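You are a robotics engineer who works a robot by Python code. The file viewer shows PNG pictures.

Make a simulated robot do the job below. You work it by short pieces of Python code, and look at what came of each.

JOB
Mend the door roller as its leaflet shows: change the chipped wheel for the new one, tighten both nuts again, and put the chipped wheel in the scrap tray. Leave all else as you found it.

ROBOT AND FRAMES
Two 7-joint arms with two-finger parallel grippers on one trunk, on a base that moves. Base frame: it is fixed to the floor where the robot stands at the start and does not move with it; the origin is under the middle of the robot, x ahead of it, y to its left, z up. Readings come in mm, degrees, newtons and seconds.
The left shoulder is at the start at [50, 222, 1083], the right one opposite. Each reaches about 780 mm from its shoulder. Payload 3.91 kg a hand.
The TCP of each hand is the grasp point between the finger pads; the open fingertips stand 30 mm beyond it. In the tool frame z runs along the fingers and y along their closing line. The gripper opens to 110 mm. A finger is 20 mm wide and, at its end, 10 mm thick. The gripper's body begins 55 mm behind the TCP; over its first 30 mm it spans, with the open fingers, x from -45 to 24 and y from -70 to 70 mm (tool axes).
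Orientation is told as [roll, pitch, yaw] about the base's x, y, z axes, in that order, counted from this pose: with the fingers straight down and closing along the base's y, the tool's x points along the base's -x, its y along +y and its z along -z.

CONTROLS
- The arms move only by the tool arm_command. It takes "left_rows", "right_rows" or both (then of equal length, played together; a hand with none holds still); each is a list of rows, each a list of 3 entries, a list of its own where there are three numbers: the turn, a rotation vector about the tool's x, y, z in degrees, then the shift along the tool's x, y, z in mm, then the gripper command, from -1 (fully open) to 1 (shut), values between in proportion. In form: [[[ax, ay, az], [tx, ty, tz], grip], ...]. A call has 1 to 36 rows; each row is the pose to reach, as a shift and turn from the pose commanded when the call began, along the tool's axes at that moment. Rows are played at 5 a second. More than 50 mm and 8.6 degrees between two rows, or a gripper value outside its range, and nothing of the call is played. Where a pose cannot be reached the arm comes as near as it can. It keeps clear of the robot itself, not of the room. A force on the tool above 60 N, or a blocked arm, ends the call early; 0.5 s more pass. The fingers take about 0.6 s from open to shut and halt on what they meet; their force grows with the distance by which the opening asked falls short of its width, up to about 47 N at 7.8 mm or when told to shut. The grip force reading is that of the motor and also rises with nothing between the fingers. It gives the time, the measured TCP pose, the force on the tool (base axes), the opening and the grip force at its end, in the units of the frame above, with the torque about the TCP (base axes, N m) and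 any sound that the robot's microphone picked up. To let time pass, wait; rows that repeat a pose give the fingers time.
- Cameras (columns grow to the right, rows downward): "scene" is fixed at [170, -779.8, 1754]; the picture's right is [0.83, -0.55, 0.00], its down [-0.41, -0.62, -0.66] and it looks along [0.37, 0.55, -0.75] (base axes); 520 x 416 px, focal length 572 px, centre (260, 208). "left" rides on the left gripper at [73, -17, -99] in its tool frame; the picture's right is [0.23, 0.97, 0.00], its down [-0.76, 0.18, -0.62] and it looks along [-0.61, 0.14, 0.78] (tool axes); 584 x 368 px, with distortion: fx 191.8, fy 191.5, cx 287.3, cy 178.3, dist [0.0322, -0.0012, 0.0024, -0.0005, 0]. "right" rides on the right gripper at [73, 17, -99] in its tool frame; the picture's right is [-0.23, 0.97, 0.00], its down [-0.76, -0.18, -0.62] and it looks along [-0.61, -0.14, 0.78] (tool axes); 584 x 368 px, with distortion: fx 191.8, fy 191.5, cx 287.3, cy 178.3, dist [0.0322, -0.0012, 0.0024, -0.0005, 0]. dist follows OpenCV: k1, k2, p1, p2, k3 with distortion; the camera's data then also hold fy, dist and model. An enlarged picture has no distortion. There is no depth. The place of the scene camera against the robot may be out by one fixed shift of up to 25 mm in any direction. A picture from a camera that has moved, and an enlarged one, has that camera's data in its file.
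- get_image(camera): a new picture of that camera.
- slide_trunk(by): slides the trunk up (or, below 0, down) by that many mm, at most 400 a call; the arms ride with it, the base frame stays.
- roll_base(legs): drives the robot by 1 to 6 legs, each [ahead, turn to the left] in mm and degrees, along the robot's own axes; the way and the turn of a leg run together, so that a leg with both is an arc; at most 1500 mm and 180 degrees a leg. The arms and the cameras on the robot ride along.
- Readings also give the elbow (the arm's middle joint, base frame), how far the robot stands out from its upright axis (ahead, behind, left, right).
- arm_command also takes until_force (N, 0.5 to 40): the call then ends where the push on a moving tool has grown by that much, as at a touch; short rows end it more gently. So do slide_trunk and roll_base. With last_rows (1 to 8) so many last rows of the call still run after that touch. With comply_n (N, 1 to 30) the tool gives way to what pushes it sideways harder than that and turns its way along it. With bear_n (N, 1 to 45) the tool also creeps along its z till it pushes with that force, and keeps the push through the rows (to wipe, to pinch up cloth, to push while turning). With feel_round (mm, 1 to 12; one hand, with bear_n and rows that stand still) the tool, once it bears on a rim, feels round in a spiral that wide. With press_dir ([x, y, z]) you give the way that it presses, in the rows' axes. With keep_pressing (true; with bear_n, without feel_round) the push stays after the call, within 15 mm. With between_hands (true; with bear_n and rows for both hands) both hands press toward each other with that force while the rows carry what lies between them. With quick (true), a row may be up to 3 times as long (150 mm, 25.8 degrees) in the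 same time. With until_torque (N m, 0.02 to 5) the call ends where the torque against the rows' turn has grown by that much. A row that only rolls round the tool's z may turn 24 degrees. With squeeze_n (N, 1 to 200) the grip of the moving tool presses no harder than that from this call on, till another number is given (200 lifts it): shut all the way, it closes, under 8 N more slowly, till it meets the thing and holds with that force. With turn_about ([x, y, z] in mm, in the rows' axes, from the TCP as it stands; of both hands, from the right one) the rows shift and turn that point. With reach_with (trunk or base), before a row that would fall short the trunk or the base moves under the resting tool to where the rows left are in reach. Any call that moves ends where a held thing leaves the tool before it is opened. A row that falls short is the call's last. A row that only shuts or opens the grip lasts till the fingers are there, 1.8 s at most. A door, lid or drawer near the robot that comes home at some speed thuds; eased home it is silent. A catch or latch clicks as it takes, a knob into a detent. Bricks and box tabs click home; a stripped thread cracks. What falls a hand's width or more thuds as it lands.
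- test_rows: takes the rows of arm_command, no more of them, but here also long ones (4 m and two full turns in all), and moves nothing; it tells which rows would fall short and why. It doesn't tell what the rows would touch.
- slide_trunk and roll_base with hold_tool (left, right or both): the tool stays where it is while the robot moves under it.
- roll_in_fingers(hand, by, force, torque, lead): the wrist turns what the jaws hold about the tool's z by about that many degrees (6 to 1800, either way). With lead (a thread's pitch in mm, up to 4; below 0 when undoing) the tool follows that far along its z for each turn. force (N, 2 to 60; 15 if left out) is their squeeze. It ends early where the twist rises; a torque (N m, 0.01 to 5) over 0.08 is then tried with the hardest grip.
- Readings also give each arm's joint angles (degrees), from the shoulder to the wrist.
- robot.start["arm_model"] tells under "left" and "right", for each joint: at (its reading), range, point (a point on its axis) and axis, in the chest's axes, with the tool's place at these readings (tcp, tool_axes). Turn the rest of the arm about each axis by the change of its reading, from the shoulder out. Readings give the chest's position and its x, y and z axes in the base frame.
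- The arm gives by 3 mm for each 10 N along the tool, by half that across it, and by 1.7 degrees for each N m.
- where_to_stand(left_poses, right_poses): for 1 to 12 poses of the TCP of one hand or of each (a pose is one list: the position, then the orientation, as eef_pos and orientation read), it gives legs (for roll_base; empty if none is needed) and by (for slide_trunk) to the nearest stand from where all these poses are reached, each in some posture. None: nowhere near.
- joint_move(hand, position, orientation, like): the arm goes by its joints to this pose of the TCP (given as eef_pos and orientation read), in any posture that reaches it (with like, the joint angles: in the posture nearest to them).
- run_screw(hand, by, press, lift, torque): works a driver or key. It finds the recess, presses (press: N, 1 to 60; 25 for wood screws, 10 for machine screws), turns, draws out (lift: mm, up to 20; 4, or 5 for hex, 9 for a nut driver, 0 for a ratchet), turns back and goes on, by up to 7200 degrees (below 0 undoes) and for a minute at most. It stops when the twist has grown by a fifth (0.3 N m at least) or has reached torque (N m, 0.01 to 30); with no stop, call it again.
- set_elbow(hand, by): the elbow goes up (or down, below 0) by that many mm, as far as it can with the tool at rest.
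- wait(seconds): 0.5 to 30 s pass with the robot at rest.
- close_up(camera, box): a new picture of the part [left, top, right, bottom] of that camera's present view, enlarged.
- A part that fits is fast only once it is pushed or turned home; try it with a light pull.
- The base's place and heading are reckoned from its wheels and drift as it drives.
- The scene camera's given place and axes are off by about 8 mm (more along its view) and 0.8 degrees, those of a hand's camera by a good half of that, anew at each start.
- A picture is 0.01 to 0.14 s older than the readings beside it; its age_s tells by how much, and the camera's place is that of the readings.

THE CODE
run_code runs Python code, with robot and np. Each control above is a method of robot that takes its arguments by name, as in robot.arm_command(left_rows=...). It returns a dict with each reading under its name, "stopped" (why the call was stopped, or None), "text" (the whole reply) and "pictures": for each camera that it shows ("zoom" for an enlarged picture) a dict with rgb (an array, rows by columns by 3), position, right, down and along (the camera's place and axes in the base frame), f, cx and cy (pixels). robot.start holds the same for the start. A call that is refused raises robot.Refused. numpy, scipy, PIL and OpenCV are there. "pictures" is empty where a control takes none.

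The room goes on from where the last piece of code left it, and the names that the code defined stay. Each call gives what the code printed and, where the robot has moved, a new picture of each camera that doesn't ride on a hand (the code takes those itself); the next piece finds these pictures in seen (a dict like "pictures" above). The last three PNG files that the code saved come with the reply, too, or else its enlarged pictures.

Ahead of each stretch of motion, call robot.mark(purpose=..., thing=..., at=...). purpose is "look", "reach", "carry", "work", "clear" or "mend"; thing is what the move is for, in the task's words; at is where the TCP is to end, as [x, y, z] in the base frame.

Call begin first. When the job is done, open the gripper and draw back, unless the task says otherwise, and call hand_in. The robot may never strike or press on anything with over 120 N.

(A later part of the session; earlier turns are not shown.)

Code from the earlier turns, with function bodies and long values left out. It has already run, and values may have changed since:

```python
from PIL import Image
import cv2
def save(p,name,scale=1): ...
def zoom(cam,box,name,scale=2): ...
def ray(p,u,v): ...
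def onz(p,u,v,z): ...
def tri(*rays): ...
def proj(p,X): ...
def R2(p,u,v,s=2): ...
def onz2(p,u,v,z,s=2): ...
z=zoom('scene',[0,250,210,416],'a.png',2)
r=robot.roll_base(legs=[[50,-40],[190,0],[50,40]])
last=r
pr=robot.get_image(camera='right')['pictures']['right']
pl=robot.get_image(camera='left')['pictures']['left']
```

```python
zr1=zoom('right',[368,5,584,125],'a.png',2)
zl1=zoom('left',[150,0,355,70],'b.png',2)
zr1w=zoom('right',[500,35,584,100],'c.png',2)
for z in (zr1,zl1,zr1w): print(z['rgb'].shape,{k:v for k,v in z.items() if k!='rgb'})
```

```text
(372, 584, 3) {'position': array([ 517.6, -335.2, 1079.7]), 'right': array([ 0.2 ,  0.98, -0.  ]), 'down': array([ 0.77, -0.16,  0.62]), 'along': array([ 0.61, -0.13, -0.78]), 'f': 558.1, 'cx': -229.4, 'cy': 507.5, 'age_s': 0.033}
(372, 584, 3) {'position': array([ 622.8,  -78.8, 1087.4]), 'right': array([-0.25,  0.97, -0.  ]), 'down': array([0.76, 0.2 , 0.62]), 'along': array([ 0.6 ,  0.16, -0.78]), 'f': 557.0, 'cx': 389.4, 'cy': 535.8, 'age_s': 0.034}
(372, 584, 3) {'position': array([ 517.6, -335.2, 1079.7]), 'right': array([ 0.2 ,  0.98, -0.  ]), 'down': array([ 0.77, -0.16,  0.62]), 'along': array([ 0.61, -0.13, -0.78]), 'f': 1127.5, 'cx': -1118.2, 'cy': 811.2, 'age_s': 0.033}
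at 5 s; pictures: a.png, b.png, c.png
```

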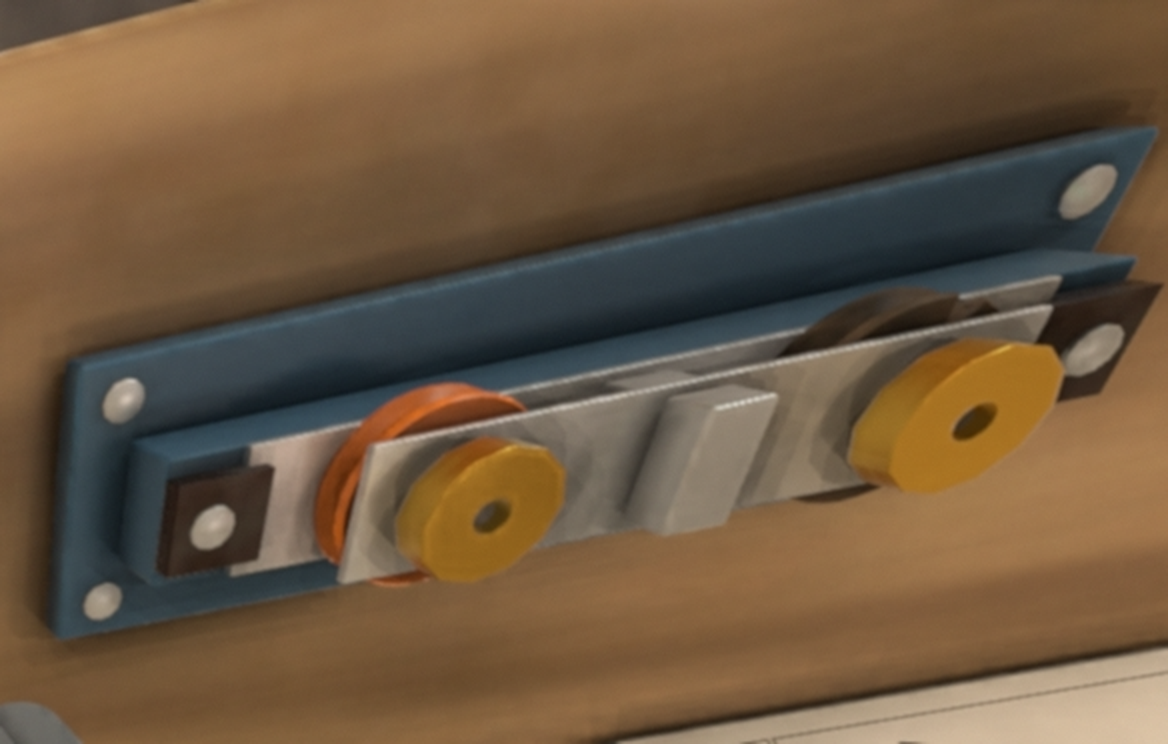

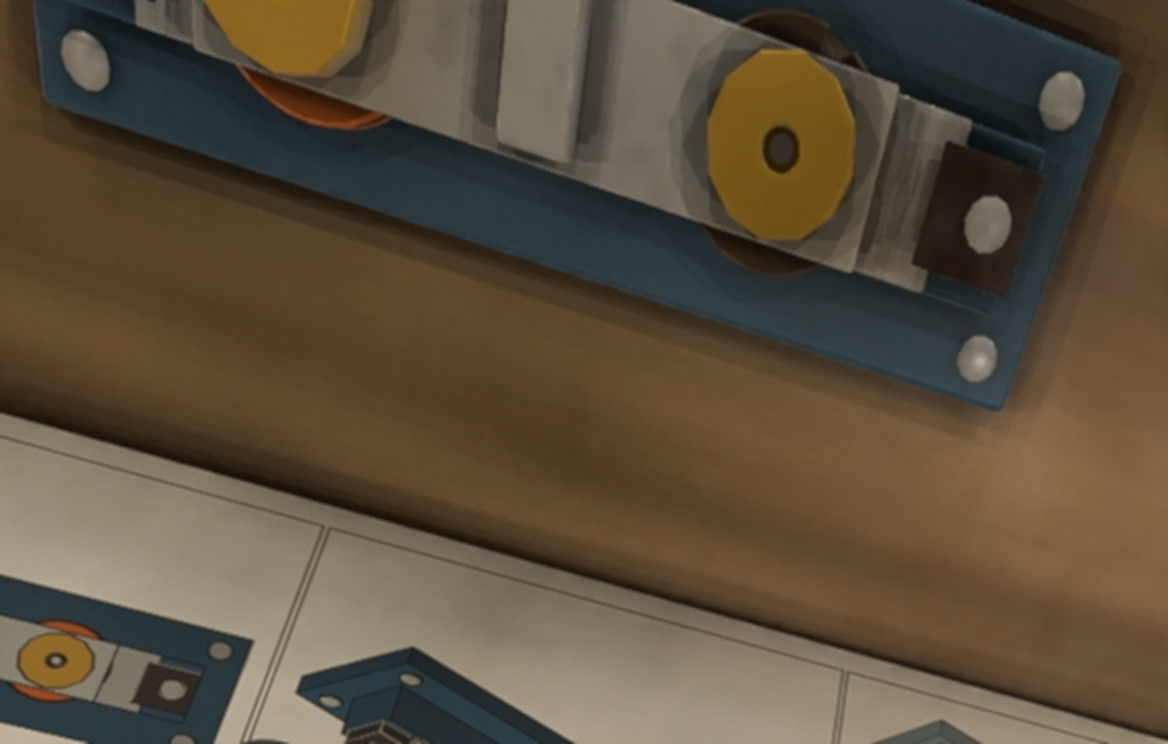

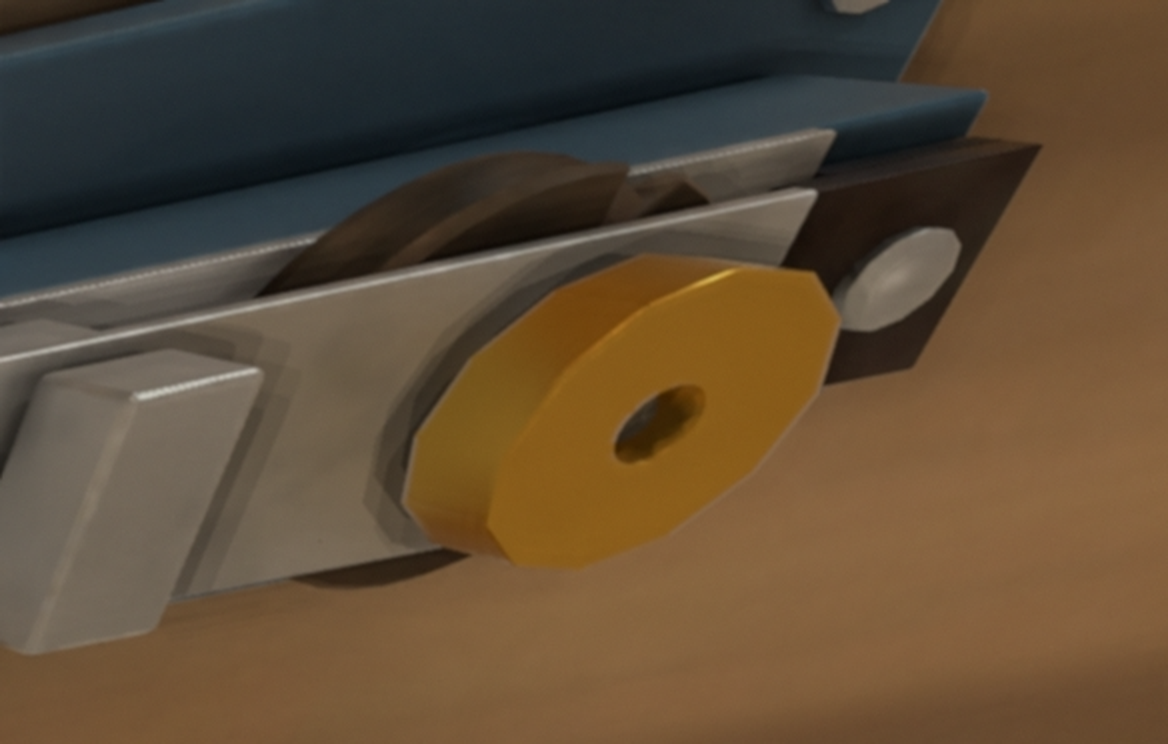

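```python
P={'nutL':((975,422),(780,149)),'clampL':((1093,349),(988,224)),'screwFL':((1088,191),(1061,101)),'screwBR':((102,601),(85,60)),
'blockBR':((664,535),(497,143)),'blockBL':((724,525),(571,163)),'plateFL':((1053,305),(898,85)),'plateBR':((340,583),(196,49)),'baseFL':((1158,128),(1120,62)),'baseBR':((62,640),(46,101)),'lowplateFL':((1062,276),(971,120))}
for k,(a,b) in P.items():
    print(k,tri(R2(zr1,*a),R2(zl1,*b)))
print('wheel',tri(R2(pr,566,392),R2(pl,58,172)))
print('leaf',tri(R2(pr,645,314),R2(pl,187,93)))
```

```text
nutL (array([616.94, -79.56, 844.91]), [1.4712276260829926, 1.4712276260829475])
clampL (array([616.88, -38.51, 821.28]), [1.8381362975666817, 1.8381362975665534])
screwFL (array([594.38, -27.52, 794.83]), [2.0928423602274178, 2.0928423602275252])
screwBR (array([ 638.61, -215.5 ,  793.57]), [0.14261275636014303, 0.1426127563601992])
blockBR (array([ 628.47, -126.18,  842.33]), [1.1164128710887133, 1.1164128710886974])
blockBL (array([ 628.58, -114.1 ,  841.4 ]), [0.45762469373427683, 0.4576246937344224])
plateFL (array([603.15, -61.99, 831.24]), [1.7048686077045354, 1.7048686077043977])
plateBR (array([ 630.15, -180.04,  829.62]), [0.17513280911008314, 0.17513280910982112])
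baseFL (array([585.94, -18.29, 792.9 ]), [2.086628355055472, 2.0866283550552804])
baseBR (array([ 647.16, -224.25,  792.74]), [0.24298819113467712, 0.24298819113484435])
lowplateFL (array([603.21, -46.34, 815.8 ]), [1.8002290275766737, 1.8002290275766597])
wheel (array([ 779.97, -398.73,  796.89]), [1.2621642952237424, 1.2621642952237115])
leaf (array([ 710.37, -310.83,  785.71]), [1.1774400421262574, 1.1774400421262003])
at 5 s; pictures: none, as the robot has not moved
```

```python
from scipy.spatial.transform import Rotation as Rot
R0=np.diag([-1.,1,-1])
def Rm(rpy): return Rot.from_euler('xyz',rpy,degrees=True).as_matrix()@R0
def pose(r,h): return np.array(r[h+'_eef_pos'],float),Rm(r[h+'_orientation'])
def overlay(z,pts,name,s=2,lines=()):
    im=cv2.resize(np.ascontiguousarray(z['rgb']).astype(np.uint8),None,fx=s,fy=s,interpolation=cv2.INTER_CUBIC)
    f=lambda X:tuple(int(round(a)) for a in ((proj(z,X)+.5)*s-.5))
    for X in pts: cv2.drawMarker(im,f(X),(0,255,0),cv2.MARKER_CROSS,12,1)
    for L in lines:
        for a,b in zip(L[:-1],L[1:]): cv2.line(im,f(a),f(b),(0,255,255),1,cv2.LINE_AA)
    Image.fromarray(im).save(name)
for h,box,name in (('right',[120,100,500,330],'a.png'),('left',[60,100,470,330],'b.png')):
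    z=robot.close_up(camera=h,box=box)['pictures']['zoom']
    p,R=pose(last,h)
    print(h,'cam in tool',R.T@(z['position']-p),R.T@z['right'],R.T@z['down'],R.T@z['along'])
    lines=[[p+R@np.array(q) for q in [(10,s*55,-40),(10,s*55,30),(-10,s*55,30),(-10,s*55,-40)]] for s in (-1,1)]
    lines.append([p+R@np.array(q) for q in [(24,-70,-55),(24,70,-55)]])
    overlay(z,[p],name,2,lines)
    globals()['zf_'+h]=z
```

```text
right cam in tool [ 72.5   17.2  -99.63] [-0.23  0.97 -0.  ] [-0.76 -0.18 -0.62] [-0.61 -0.14  0.78]
left cam in tool [ 72.8  -15.63 -97.  ] [0.23 0.97 0.  ] [-0.76  0.18 -0.62] [-0.61  0.14  0.78]
at 5 s; pictures: a.png, b.png
```

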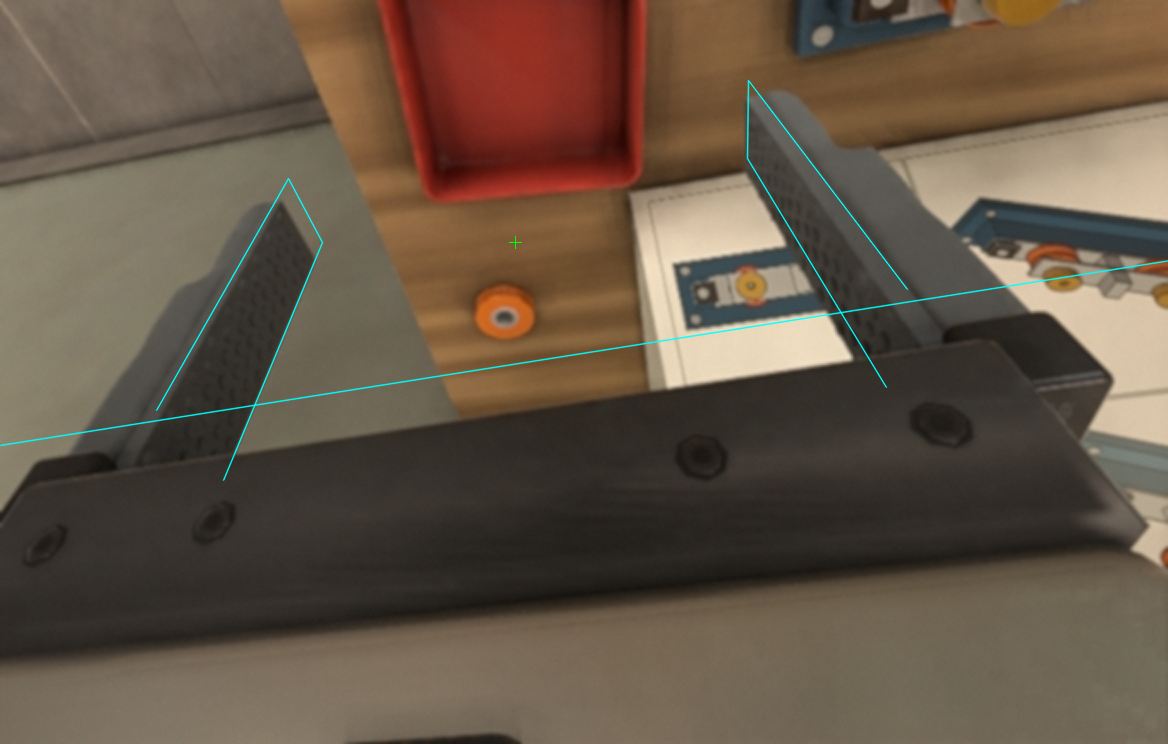

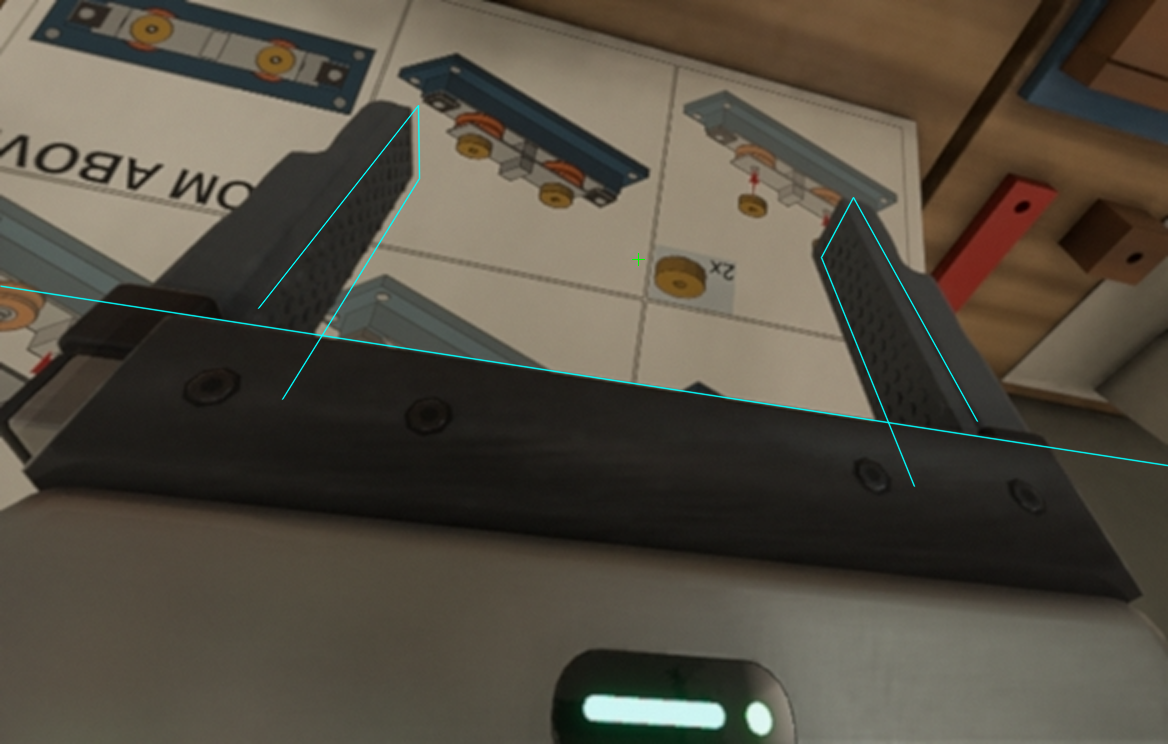

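```python
fl1=zoom('left',[135,115,235,205],'a.png',2)
fl2=zoom('left',[325,148,425,238],'b.png',2)
```

```text
at 5 s; pictures: a.png, b.png
```

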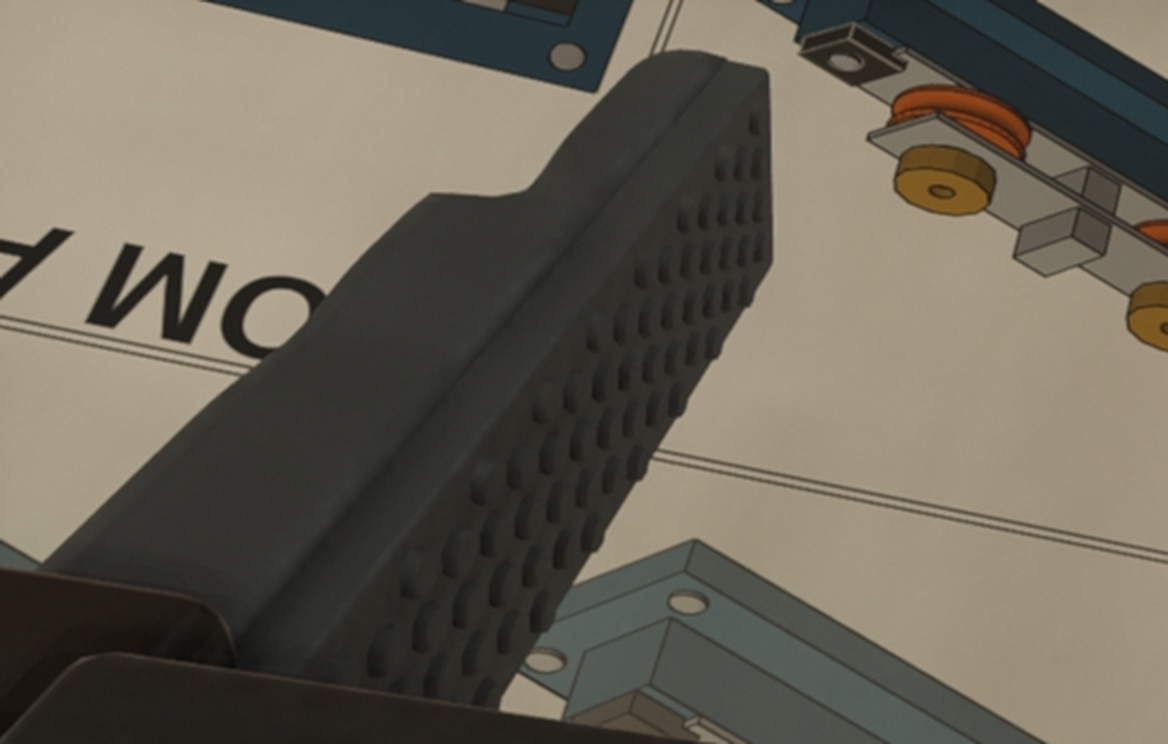

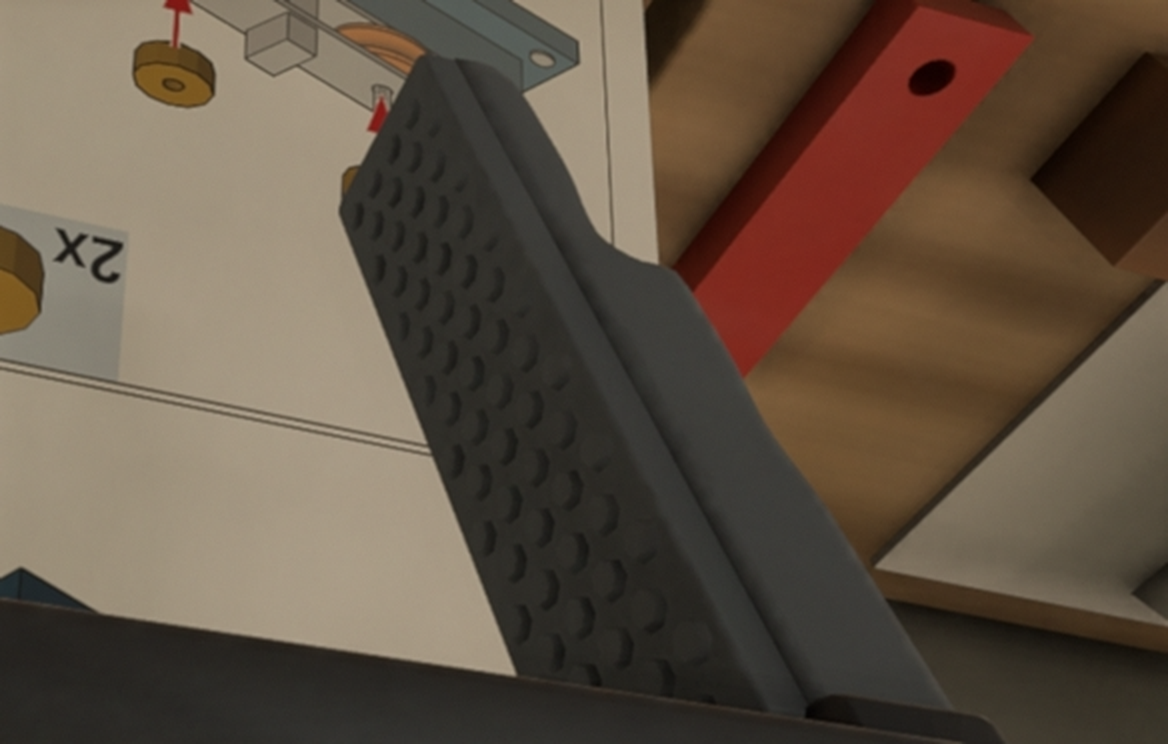

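```python
fr1=zoom('right',[140,155,240,248],'a.png',2)
fr2=zoom('right',[340,118,440,212],'b.png',2)
```

```text
at 5 s; pictures: a.png, b.png
```

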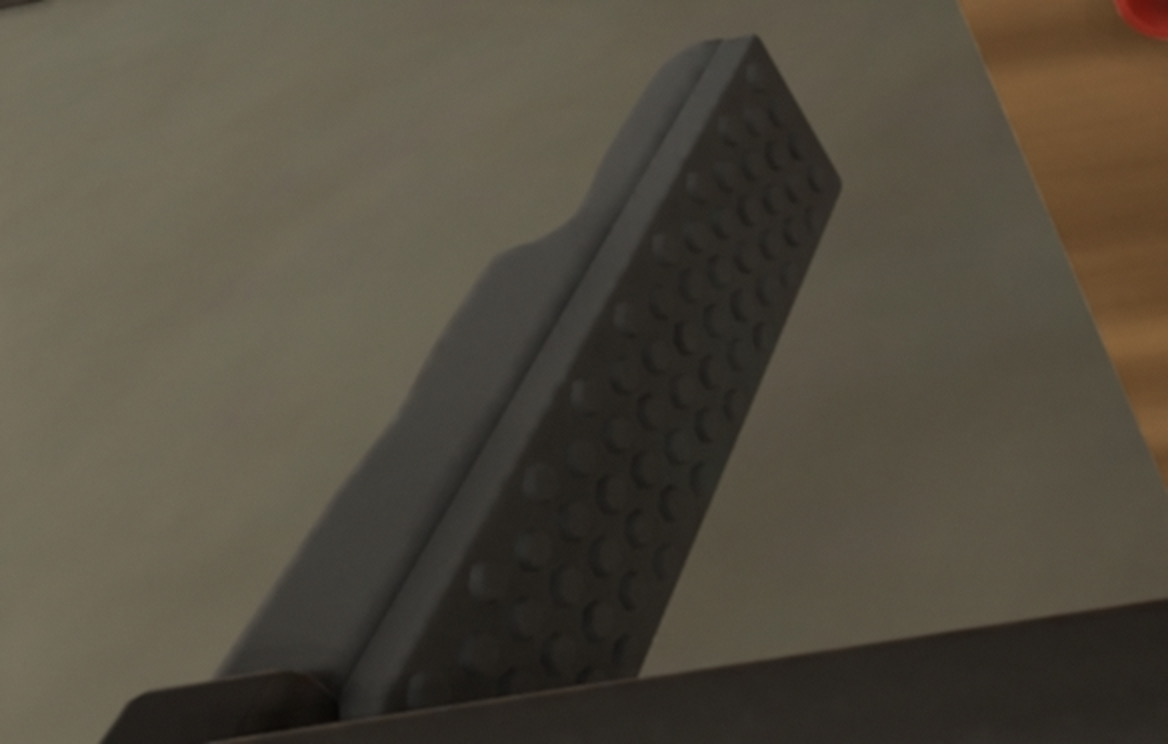

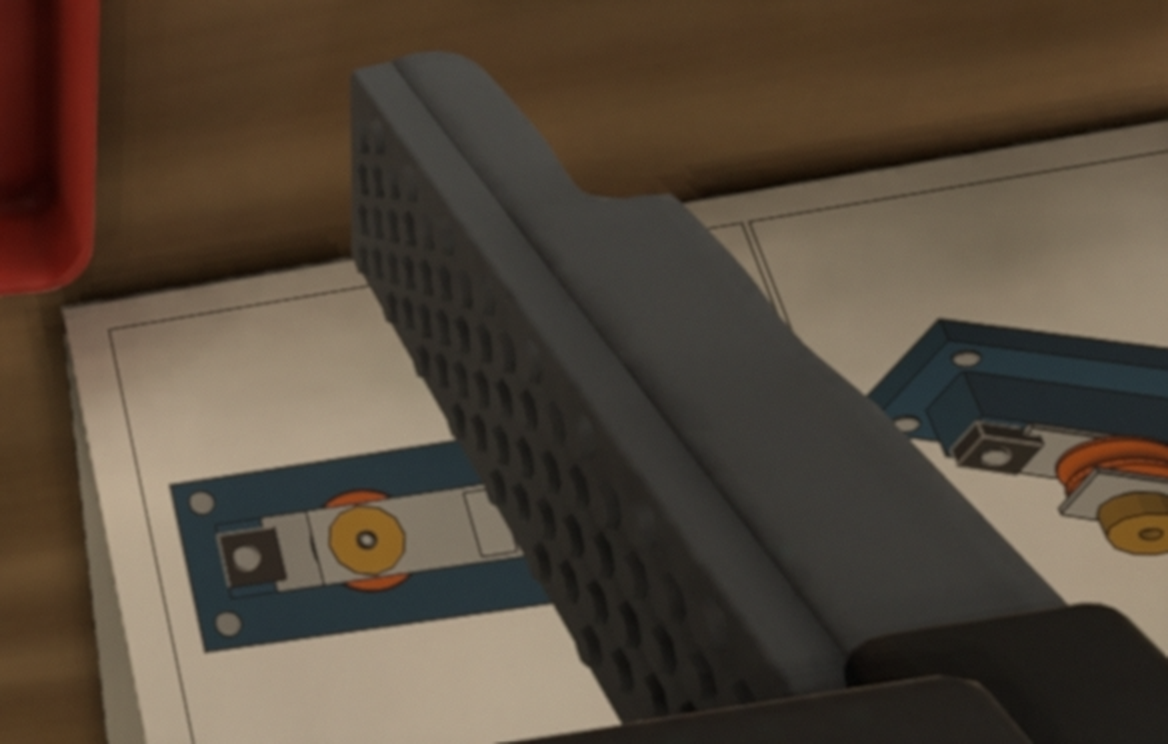

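```python
from scipy.optimize import least_squares
def camM(p): return np.array([p['right'],p['down'],p['along']],float).T
def orth(M):
    u,s,v=np.linalg.svd(M); return u@v
NOM={'left':(np.array([73,-17,-99.]),orth(np.array([[0.2272,0.9738,0],[-0.7617,0.1778,-0.6231],[-0.6068,0.1414,0.7822]]).T)),
     'right':(np.array([73,17,-99.]),orth(np.array([[-0.2272,0.9738,0],[-0.7617,-0.1778,-0.6231],[-0.6068,-0.1414,0.7822]]).T))}
def nrm(p,u,v,s=2):
    o,d=R2(p,u,v,s); c=camM(p).T@d; return c[:2]/c[2]
def toolpose_from_cam(p,h):
    t,M=NOM[h]; R=orth(camM(p))@M.T; return np.array(p['position'])-R@t,R
VIEWS={}; OBS=[]; GOBS=[]
def addview(name,h,p,r=None):
    t,R=toolpose_from_cam(p,h)
    if r is not None: t=(t+np.array(r[h+'_eef_pos']))/2
    VIEWS[name]=(h,t,R)
def addobs(view,p,d,s=2,sig=1.5):
    for k,uv in d.items(): OBS.append((view,k,nrm(p,*uv,s),sig/s/p['f']))
def addg(h,p,kind,side,uv,w=109.9,s=2,sig=2): GOBS.append((h,kind,side,w,nrm(p,*uv,s),sig/s/p['f']))
addg('left',fl1,'tn',-1,(768,69));addg('left',fl1,'tf',-1,(773,265));addg('left',fl2,'tn',1,(426,54));addg('left',fl2,'tf',1,(339,210))
addg('right',fr1,'tn',-1,(755,34));addg('right',fr1,'tf',-1,(843,186));addg('right',fr2,'tn',1,(352,72));addg('right',fr2,'tf',1,(352,264))
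for h,z,L in (('left',zf_left,[(211,386),(428,415),(871,475),(1026,495)]),('right',zf_right,[(45,544),(213,523),(701,456),(941,425)])):
    for (k,sd),uv in zip((('so',-1),('si',-1),('si',1),('so',1)),L): addg(h,z,k,sd,uv,sig=2)
addview('r1','right',zr1,last); addview('l1','left',zl1,last)
addobs('r1',zr1,{k:v[0] for k,v in P.items()}); addobs('l1',zl1,{k:v[1] for k,v in P.items()})
addobs('r1',pr,{'wheel':(566,392),'leaf':(645,314)}); addobs('l1',pl,{'wheel':(58,172),'leaf':(187,93)})
addobs('r1',zr1,{'nutR':(491,516),'clampR':(212,527),'screwFR':(124,400),'plateFR':(371,445),'blockFR':(716,405),'blockFL':(777,394),'baseFR':(70,362)})
addobs('l1',zl1,{'screwBL':(977,358),'plateBL':(853,272),'baseBL':(1003,409)})
# roller model: local x (across), y (along), z
MP0=dict(x0=617,y0=-120,yaw=0,zn=844,dn=40,zc=821,dc=80,zs=794,sx=22,sy=93,zb=842,bx=12,by=6,zp=831,px=14,py=59,zba=793,bax=30,bay=102,zl=816,lx=14,ly=74)
def model(m):
    d={}
    for e,sy in (('L',1),('R',-1)):
        d['nut'+e]=(0,sy*m['dn'],m['zn']); d['clamp'+e]=(0,sy*m['dc'],m['zc'])
        for f,sx in (('F',-1),('B',1)):
            d['screw'+f+e]=(sx*m['sx'],sy*m['sy'],m['zs']); d['block'+f+e]=(sx*m['bx'],sy*m['by'],m['zb'])
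            d['plate'+f+e]=(sx*m['px'],sy*m['py'],m['zp']); d['base'+f+e]=(sx*m['bax'],sy*m['bay'],m['zba'])
            d['lowplate'+f+e]=(sx*m['lx'],sy*m['ly'],m['zl'])
    c,s=np.cos(np.radians(m['yaw'])),np.sin(np.radians(m['yaw']))
    return {k:np.array([m['x0']+c*x-s*y,m['y0']+s*x+c*y,z]) for k,(x,y,z) in d.items()}
FREE={'wheel':[780,-399,797],'leaf':[710,-311,785]}
SOL={}
def solve(verbose=True):
    mk=list(MP0); vk=list(VIEWS); fk=list(FREE)
    def unpack(x):
        i=0; he={}
        for h in ('left','right'):
            he[h]=(NOM[h][0]+x[i:i+3],Rot.from_rotvec(np.radians(x[i+3:i+6])).as_matrix()@NOM[h][1]); i+=6
        g=x[i:i+9]; i+=9
        m=dict(zip(mk,x[i:i+len(mk)])); i+=len(mk)
        vs={};dv={}
        for k in vk:
            h,t,R=VIEWS[k]; dv[k]=x[i:i+6]; vs[k]=(h,t+x[i:i+3],Rot.from_rotvec(np.radians(x[i+3:i+6])).as_matrix()@R); i+=6
        W=model(m)
        for k in fk: W[k]=x[i:i+3]; i+=3
        return he,g,m,vs,dv,W
    def res(x,info=False):
        he,g,m,vs,dv,W=unpack(x); out=[]; names=[]
        for h,kind,sd,w,n,sg in GOBS:
            X={'tn':(g[0],sd*(w/2+g[2]),g[1]),'tf':(-g[0],sd*(w/2+g[2]),g[1]),'so':(g[3],sd*g[4],g[5]),'si':(g[6],sd*g[7],g[8])}[kind]
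            c=he[h][1].T@(np.array(X)-he[h][0]); out+=list((c[:2]/c[2]-n)/sg); names.append((h,kind,sd,w))
        for v,k,n,sg in OBS:
            h,t,R=vs[v]; c=he[h][1].T@(R.T@(W[k]-t)-he[h][0]); out+=list((c[:2]/c[2]-n)/sg); names.append((v,k))
        if info: return [(nm,np.round(out[2*i:2*i+2],1)) for i,nm in enumerate(names) if np.hypot(*out[2*i:2*i+2])>2.5]
        for j in (0,6): out+=list(x[j:j+3]/3)+list(x[j+3:j+6]/0.35)
        out+=[(g[0]-10)/2,(g[1]-30)/0.7,g[2]/0.5,(g[3]-24)/3,(g[6]-g[3])/0.2,(g[8]-g[5])/0.5]
        for k in vk: out+=list(dv[k][:3]/0.7)+list(dv[k][3:]/0.08)
        out+=[(m[k]-MP0[k])/20 for k in mk]
        return np.array(out)
    x0=np.r_[np.zeros(12),[9,30,0,24,50,-60,24,25,-60],[MP0[k] for k in mk],np.zeros(6*len(vk)),np.ravel([FREE[k] for k in fk])]
    s=least_squares(res,x0,loss='soft_l1',f_scale=2.0)
    he,g,m,vs,dv,W=unpack(s.x); sd=np.sqrt(np.diag(np.linalg.pinv(s.jac.T@s.jac)))
    SOL.update(he=he,g=g,m=m,vs=vs,dv=dv,W=W)
    if verbose:
        print('cost',s.cost,'n',len(s.fun)); print('left',s.x[:6],sd[:6]); print('right',s.x[6:12],sd[6:12]); print('g',g)
        print({k:round(float(v),2) for k,v in m.items()}); print('sd',sd[21:26]); print({k:W[k] for k in fk}); print(dv); print(res(s.x,True))
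        print('nutL',W['nutL'],'nutR',W['nutR'])
solve()
```

```text
cost 44.561052364935904 n 156
left [ 1.74  2.24  0.3  -0.29 -0.24 -0.14] [0.67 0.31 1.16 0.09 0.14 0.09]
right [1.09 3.44 3.65 0.18 0.17 0.57] [0.67 0.37 1.14 0.1  0.14 0.09]
g [  9.65  29.76   0.16  22.26  45.92 -62.35  22.26  25.21 -62.37]
{'x0': 616.22, 'y0': -118.89, 'yaw': -0.62, 'zn': 838.73, 'dn': 42.04, 'zc': 814.46, 'dc': 84.12, 'zs': 788.14, 'sx': 22.94, 'sy': 95.17, 'zb': 836.81, 'bx': 12.02, 'by': 5.45, 'zp': 824.83, 'px': 13.93, 'py': 60.02, 'zba': 785.52, 'bax': 31.67, 'bay': 104.89, 'zl': 809.24, 'lx': 13.92, 'ly': 75.91}
sd [0.91 0.65 0.1  1.77 0.23]
{'wheel': array([ 781.56, -400.5 ,  789.97]), 'leaf': array([ 710.54, -310.85,  779.64])}
{'r1': array([ 0.45, -0.1 , -0.22, -0.  ,  0.01, -0.02]), 'l1': array([-0.45,  0.1 ,  0.28,  0.07, -0.01, -0.01])}
[(('r1', 'baseBR'), array([-3.9, -1.4])), (('l1', 'blockBL'), array([-6.7, -0.2])), (('r1', 'baseFR'), array([5.4, 2.5]))]
nutL [616.68 -76.85 838.73] nutR [ 615.77 -160.93  838.73]
at 5 s; pictures: none, as the robot has not moved
```

```python
from scipy.interpolate import PchipInterpolator
def G(w): return float(np.clip(1-2*w/110,-1,1))
CMD={}; GRIP={'left':-1.,'right':-1.}
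for h,v in (('left','l1'),('right','r1')): CMD[h]=(SOL['vs'][v][1].copy(),pose(last,h)[1])
def yaw_of(R): return Rot.from_matrix(R@R0).as_euler('xyz',degrees=True)[2]
def plan(h,way,n=None,speed=22,turn=6.5,grips=None):
    """way: list of (pos,yaw or rpy). smooth path from the commanded pose; returns poses"""
    p0,Rc=CMD[h]; e0=Rot.from_matrix(Rc@R0).as_euler('xyz',degrees=True)
    Q=[np.r_[p0,e0]]+[np.r_[p,([0,0,y] if np.isscalar(y) else y)] for p,y in way]
    Q=np.array(Q,float)
    seg=np.maximum(np.linalg.norm(np.diff(Q[:,:3],axis=0),axis=1)/speed,np.linalg.norm(np.diff(Q[:,3:],axis=0),axis=1)/turn)+1e-3
    s=np.r_[0,np.cumsum(seg)]
    if n is None: n=int(np.ceil(s[-1]*1.1))+2
    f=PchipInterpolator(s/s[-1],Q) if len(Q)>2 else (lambda t:Q[0]+np.outer(t,Q[1]-Q[0]))
    k=np.arange(1,n+1)-.5; ramp=max(1.,min(3.,n/3)); v=np.minimum(1,np.minimum(k,n-k)/ramp); t=np.cumsum(v)/v.sum()
    return [(q[:3],Rm(q[3:])) for q in f(t)]
def torows(h,poses,grip):
    p0,Rc=CMD[h]; n=len(poses)
    if grip is None: grip=GRIP[h]
    if np.isscalar(grip): grip=[grip]*n
    return [[[float(a) for a in Rot.from_matrix(Rc.T@R).as_rotvec(degrees=True)],[float(a) for a in Rc.T@(p-p0)],float(g)] for (p,R),g in zip(poses,grip)]
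def brief(r,hs=('left','right')):
    print('t',r['time_s'],'stopped',r['stopped'])
    for h in hs: print(h,r[h+'_eef_pos'],r[h+'_orientation'],'F',r[h+'_contact_force'],'M',r[h+'_moment'],'w',r[h+'_gripper_width'],'gf',r[h+'_grasp_force'],'\n  q',r[h+'_joint angles'],'elbow',r[h+'_elbow'])
    known=('time_s','left_','right_','trunk travel','robot x','stands out','chest')
    for l in r['text'].split('\n'):
        if not l.startswith(known) or 'mean' in l: print('  >',l)
def run(left=None,right=None,gl=None,gr=None,resync=False,**kw):
    global last
    a={}; 
    if left is not None and right is not None:
        n=max(len(left),len(right)); left=left+[left[-1]]*(n-len(left)); right=right+[right[-1]]*(n-len(right))
        if gl is not None and not np.isscalar(gl): gl=list(gl)+[gl[-1]]*(n-len(gl))
        if gr is not None and not np.isscalar(gr): gr=list(gr)+[gr[-1]]*(n-len(gr))
    if left is not None: a['left_rows']=torows('left',left,gl)
    if right is not None: a['right_rows']=torows('right',right,gr)
    r=robot.arm_command(**a,**kw); last=r
    for h,ps_ in (('left',left),('right',right)):
        if ps_ is None: continue
        GRIP[h]=a[h+'_rows'][-1][2]
        CMD[h]=pose(r,h) if (r['stopped'] or resync) else (np.array(ps_[-1][0]),ps_[-1][1])
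    brief(r,[h for h in ('left','right') if h+'_rows' in a]); return r
def test(left=None,right=None):
    a={}
    if left is not None: a['left_rows']=torows('left',left,None)
    if right is not None: a['right_rows']=torows('right',right,None)
    return robot.test_rows(**a)['text']
def fix(p,h):
    """picture with the camera pose corrected by the fitted mount"""
    t,R=toolpose_from_cam(p,h); ct,cM=SOL['he'][h]; M=R@cM
    q=dict(p); q.update(position=t+R@ct,right=M[:,0],down=M[:,1],along=M[:,2]); return q
def boxat(h,X,half=50):
    p=fix(robot.get_image(camera=h)['pictures'][h],h); u,v=proj(p,X); hv=half*368/584
    u=min(max(u,half),584-half); v=min(max(v,hv),368-hv)
    return [int(u-half),int(v-hv),int(u+half),int(v+hv)]
W=SOL['W']
tgt=np.r_[W['nutL'][:2],892]
pl_=plan('left',[(tgt,0)])
print(test(left=pl_),len(pl_))
robot.mark(purpose='reach',thing='left nut',at=[float(tgt[0]),float(tgt[1]),857])
r=run(left=pl_,gl=list(np.linspace(-1,G(42),len(pl_)+1)[1:]))
print(r['pictures'].keys())
zl2=zoom('left',boxat('left',W['nutL'],50),'a.png',2)
zl2w=zoom('left',boxat('left',(W['nutL']+W['nutR'])/2,150),'b.png',2)
```

```text
every row is in reach 9
t 7.5 stopped None
left [616.9, -75.9, 891.3] [-0.2, -0.1, 0.3] F [0.9, 0.1, 0.3] M [0.01, 0.01, 0.0] w 41.8 gf 0.1 
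  q [83.0, 29.3, -82.5, 111.5, 85.9, -95.8, 80.4] elbow [547.4, 203.3, 1052.9]
  > left joints allow a turn about the tool's z of: [250.0, -90.0]
dict_keys([])
at 8 s; pictures: scene, a.png, b.png
```

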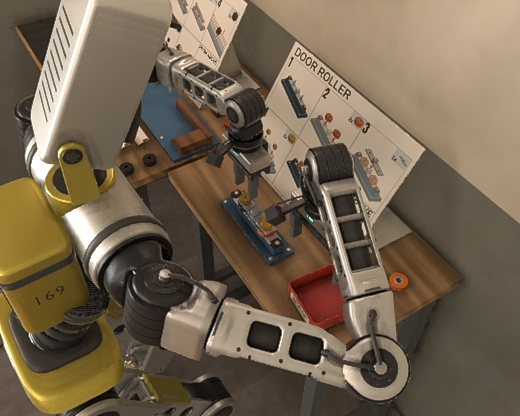

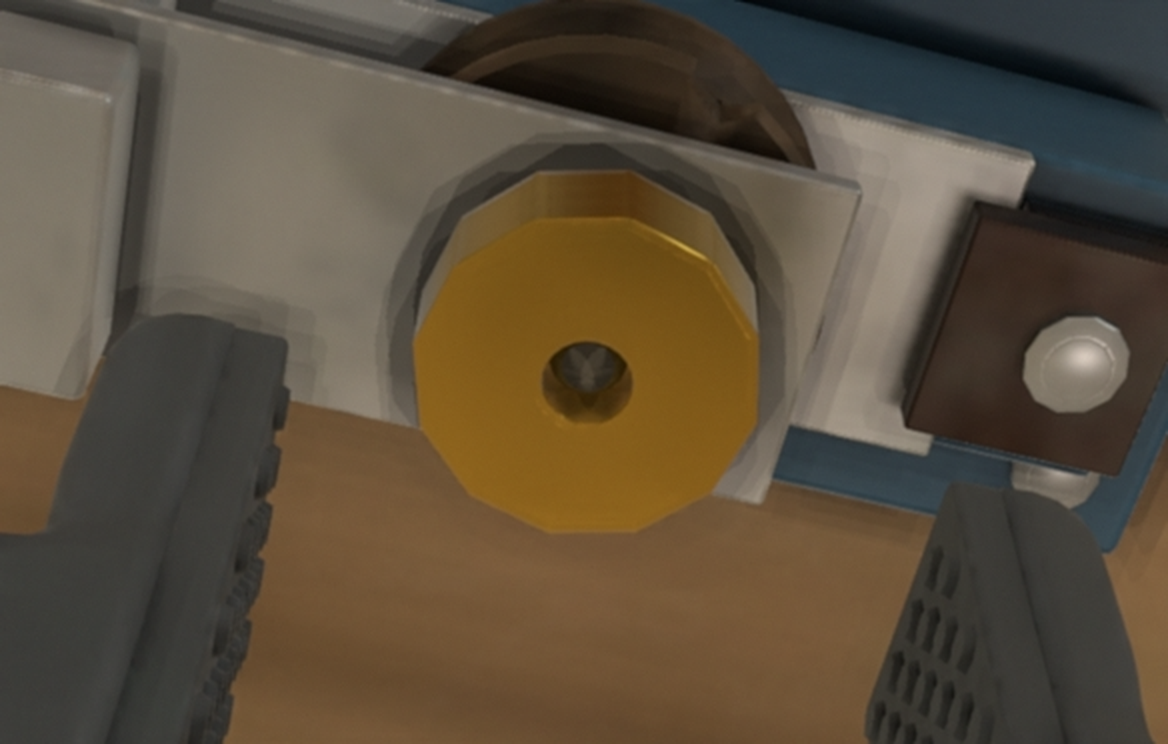

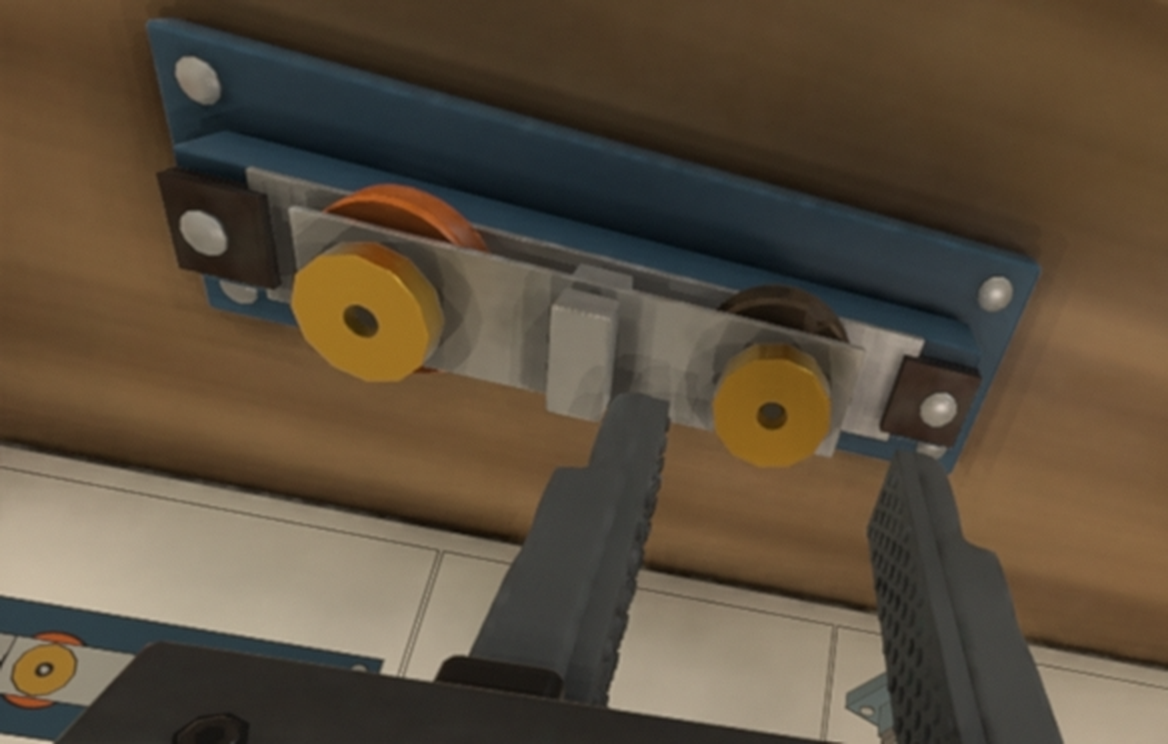

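```python
addview('l2','left',zl2,last)
addobs('l2',zl2,{'nutL':(587,381),'clampL':(1077,364),'plateFL':(862,187),'plateBL':(765,503),'lowplateFL':(1035,156),'lowplateBL':(927,455)},sig=2.5)
addobs('l2',zl2w,{'nutR':(360,320),'clampR':(203,232),'screwFR':(197,80),'screwFL':(995,293),'plateFR':(289,207),'lowplateFR':(246,167),'baseFL':(1040,266),'baseFR':(146,22),'blockFR':(551,305),'blockFL':(616,318),'blockBR':(547,410)})
addg('left',zl2,'tn',-1,(288,339),w=41.8);addg('left',zl2,'tn',1,(950,485),w=41.8);addg('left',zl2,'tf',1,(865,722),w=41.8)
solve()
def fixv(p,v):
    h,t,R=SOL['vs'][v]; ct,cM=SOL['he'][h]; M=R@cM
    q=dict(p); q.update(position=t+R@ct,right=M[:,0],down=M[:,1],along=M[:,2]); return q
q=fixv(zl2,'l2'); W=SOL['W']; zn=SOL['m']['zn']
V=np.array([onz2(q,u,v,zn) for u,v in [(535,218),(634,217),(714,262),(758,339),(758,419),(714,492),(634,533),(548,533),(469,494),(419,424),(413,345),(457,265)]])
c=V.mean(0); print('centre',c,np.linalg.norm((V-c)[:,:2],axis=1)); ang=np.degrees(np.arctan2(*(V-c)[:,1::-1].T)); print(ang, ang%30)
for i,(u,v) in ((0,(540,171)),(1,(632,171))):
    print('bottom',tri(R2(q,u,v),(V[i],np.array([0,0,1.]))))
print('hole',onz2(q,542,381,zn),onz2(q,633,381,zn))
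print('tool',SOL['vs']['l2'][1],'cmd',CMD['left'][0])
```

```text
cost 63.431443658414366 n 202
left [ 2.64  2.05 -1.14 -0.28 -0.17 -0.2 ] [0.38 0.25 0.79 0.08 0.12 0.08]
right [2.09 3.55 2.29 0.14 0.13 0.54] [0.38 0.29 0.78 0.09 0.13 0.09]
g [  9.77  29.91   0.84  22.76  46.32 -63.42  22.76  25.43 -63.44]
{'x0': 615.04, 'y0': -119.03, 'yaw': -0.59, 'zn': 840.79, 'dn': 41.98, 'zc': 816.72, 'dc': 83.98, 'zs': 790.38, 'sx': 22.93, 'sy': 94.97, 'zb': 838.84, 'bx': 11.95, 'by': 5.6, 'zp': 827.0, 'px': 13.9, 'py': 59.89, 'zba': 788.09, 'bax': 31.54, 'bay': 104.46, 'zl': 811.33, 'lx': 14.03, 'ly': 75.81}
sd [0.58 0.46 0.09 1.16 0.18]
{'wheel': array([ 780.1 , -399.81,  792.18]), 'leaf': array([ 709.21, -310.46,  781.92])}
{'r1': array([ 0.51, -0.09, -0.26,  0.01,  0.01, -0.01]), 'l1': array([-0.49,  0.08,  0.42,  0.07, -0.02, -0.03]), 'l2': array([-0.01,  0.02, -0.11,  0.02,  0.01,  0.01])}
[(('r1', 'baseBR'), array([-3.1, -1.4])), (('l1', 'blockBL'), array([-5.9, -0.3])), (('r1', 'baseFR'), array([6.4, 2.6])), (('l2', 'blockFL'), array([-4.4, -0.1]))]
nutL [615.47 -77.05 840.79] nutR [ 614.61 -161.01  840.79]
centre [615.56 -76.99 840.79] [13.04 13.09 13.01 12.84 12.92 13.1  13.09 13.07 13.03 13.03 12.96 12.87]
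[-150.93  178.39  149.33  119.11   90.29   59.6    28.38   -0.87  -31.11
  -61.41  -89.67 -121.39] [29.07 28.39 29.33 29.11  0.29 29.6  28.38 29.13 28.89 28.59  0.33 28.61]
bottom (array([604.16, -83.31, 832.27]), [0.01871181670648251, 0.018711816706516518])
bottom (array([602.49, -76.71, 832.47]), [0.08900772098927064, 0.08900772098932004])
hole [616.23 -80.28 840.79] [614.67 -73.8  840.79]
tool [616.72 -75.75 891.01] cmd [616.68 -76.85 892.  ]
at 8 s; pictures: none, as the robot has not moved
```

```python
NL=np.array([615.5,-77.03]); NR=SOL['W']['nutR'][:2].copy()
CMD['left']=(SOL['vs']['l2'][1].copy(),CMD['left'][1])
pl_=plan('left',[(np.r_[NL,860.5],-16)],n=6)
r=run(left=pl_,gl=G(38))
zl3=zoom('left',boxat('left',SOL['W']['nutL'],55),'a.png',2)
zl3w=zoom('left',boxat('left',(SOL['W']['nutL']+SOL['W']['nutR'])/2+[0,10,0],165),'b.png',2)
```

```text
t 9.2 stopped None
left [616.5, -76.8, 861.7] [-0.1, 0.0, -16.0] F [-0.6, 0.1, -0.1] M [-0.02, 0.01, -0.01] w 37.8 gf 0.0 
  q [80.3, 29.0, -85.2, 111.0, 82.1, -93.1, 64.1] elbow [548.3, 202.0, 1036.9]
  > left joints allow a turn about the tool's z of: [230.0, -110.0]
at 9 s; pictures: scene, a.png, b.png
```

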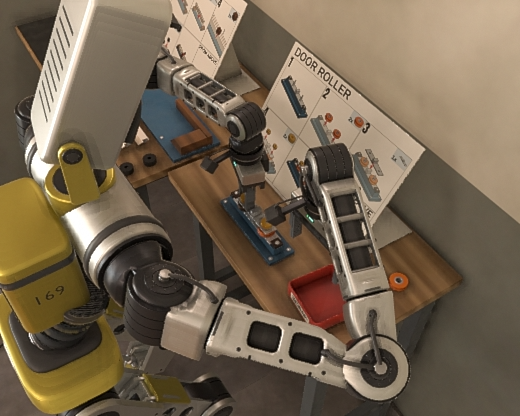

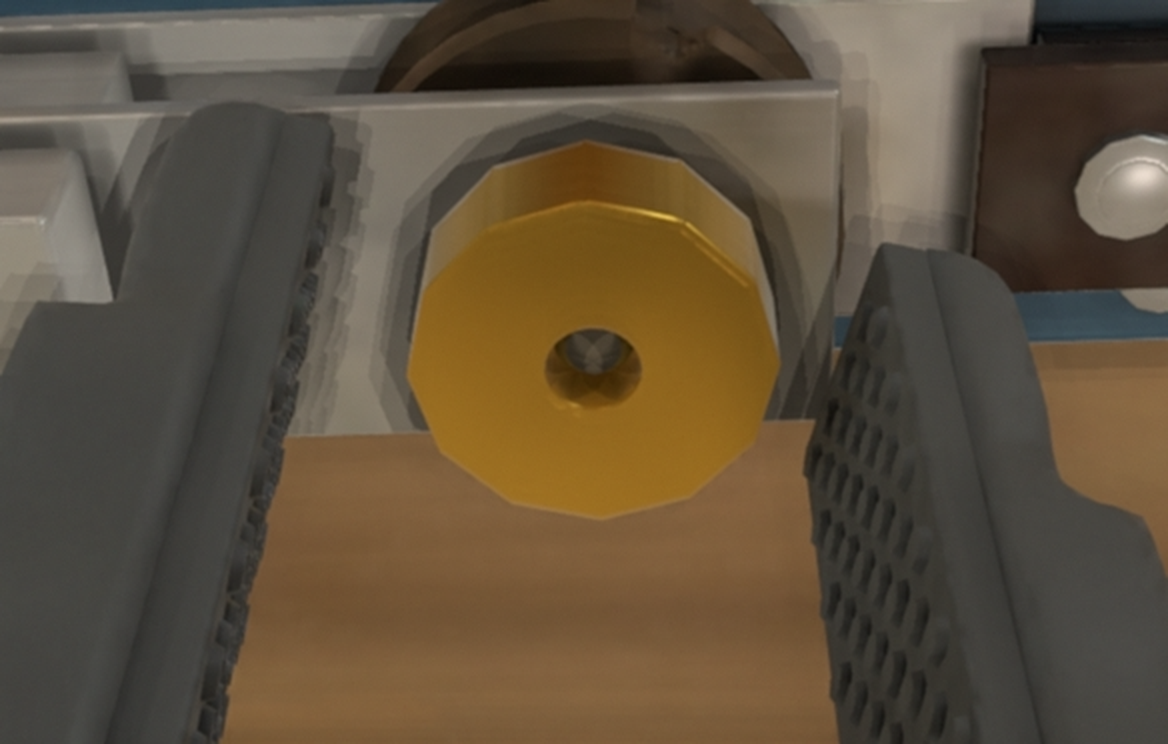

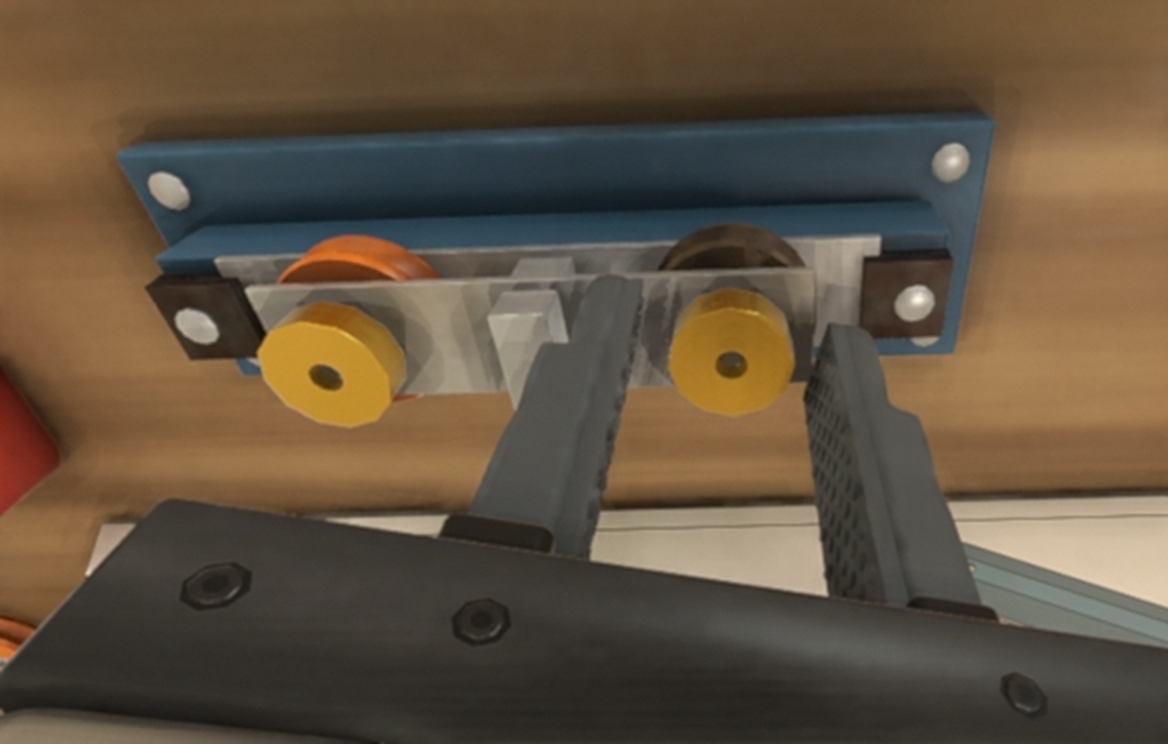

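```python
addview('l3','left',zl3,last)
addobs('l3',zl3,{'nutL':(593,368),'plateFL':(840,90),'clampL':(1133,187)},sig=2.5)
addobs('l3',zl3w,{'nutR':(324,377),'clampR':(196,325),'screwFR':(168,190),'screwFL':(951,161),'plateFR':(246,287),'lowplateFR':(215,259),'lowplateFL':(881,238),'baseFL':(993,122),'baseFR':(117,153),'baseBL':(953,353),'blockFR':(487,316)})
addg('left',zl3,'tn',-1,(331,115),w=37.8);addg('left',zl3,'tn',1,(882,243),w=37.8);addg('left',zl3,'tf',1,(803,470),w=37.8)
solve()
h,t,R=SOL['vs']['l3']; print('tool',t,'cmd',CMD['left'][0]); print('nut in tool',R.T@(SOL['W']['nutL']-t))
```

```text
cost 83.74392081047804 n 242
left [ 2.91  2.05 -1.33 -0.26 -0.21 -0.24] [0.35 0.23 0.76 0.07 0.12 0.08]
right [2.37 3.54 2.1  0.13 0.09 0.53] [0.36 0.28 0.75 0.08 0.13 0.09]
g [  9.87  29.93   0.95  23.02  46.31 -63.65  23.03  25.42 -63.67]
{'x0': 615.03, 'y0': -118.87, 'yaw': -0.59, 'zn': 840.85, 'dn': 42.05, 'zc': 816.77, 'dc': 84.06, 'zs': 790.34, 'sx': 22.99, 'sy': 95.06, 'zb': 838.93, 'bx': 11.95, 'by': 5.61, 'zp': 827.07, 'px': 13.89, 'py': 59.9, 'zba': 788.21, 'bax': 31.53, 'bay': 104.42, 'zl': 811.41, 'lx': 14.0, 'ly': 75.84}
sd [0.49 0.39 0.08 1.02 0.16]
{'wheel': array([ 780.33, -399.89,  792.23]), 'leaf': array([ 709.34, -310.44,  781.94])}
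{'r1': array([ 0.51, -0.13, -0.31, -0.  ,  0.02, -0.02]), 'l1': array([-0.41,  0.3 ,  0.4 ,  0.09, -0.02, -0.06]), 'l2': array([ 0.1 ,  0.19, -0.17,  0.04,  0.01, -0.03]), 'l3': array([-0.18, -0.37,  0.13, -0.04, -0.01,  0.07])}
[(('left', 'tn', -1, 37.8), array([0.8, 5. ])), (('left', 'tf', 1, 37.8), array([ 0.4, -4.3])), (('r1', 'baseBR'), array([-2.7, -1.5])), (('l1', 'blockBL'), array([-6. , -0.2])), (('r1', 'baseFR'), array([6.9, 2.7])), (('l2', 'blockFL'), array([-4.4, -0. ]))]
nutL [615.47 -76.83 840.85] nutR [ 614.6  -160.92  840.85]
tool [616.18 -77.73 860.84] cmd [615.5  -77.03 860.5 ]
nut in tool [ 0.89  0.69 19.98]
at 9 s; pictures: none, as the robot has not moved
```

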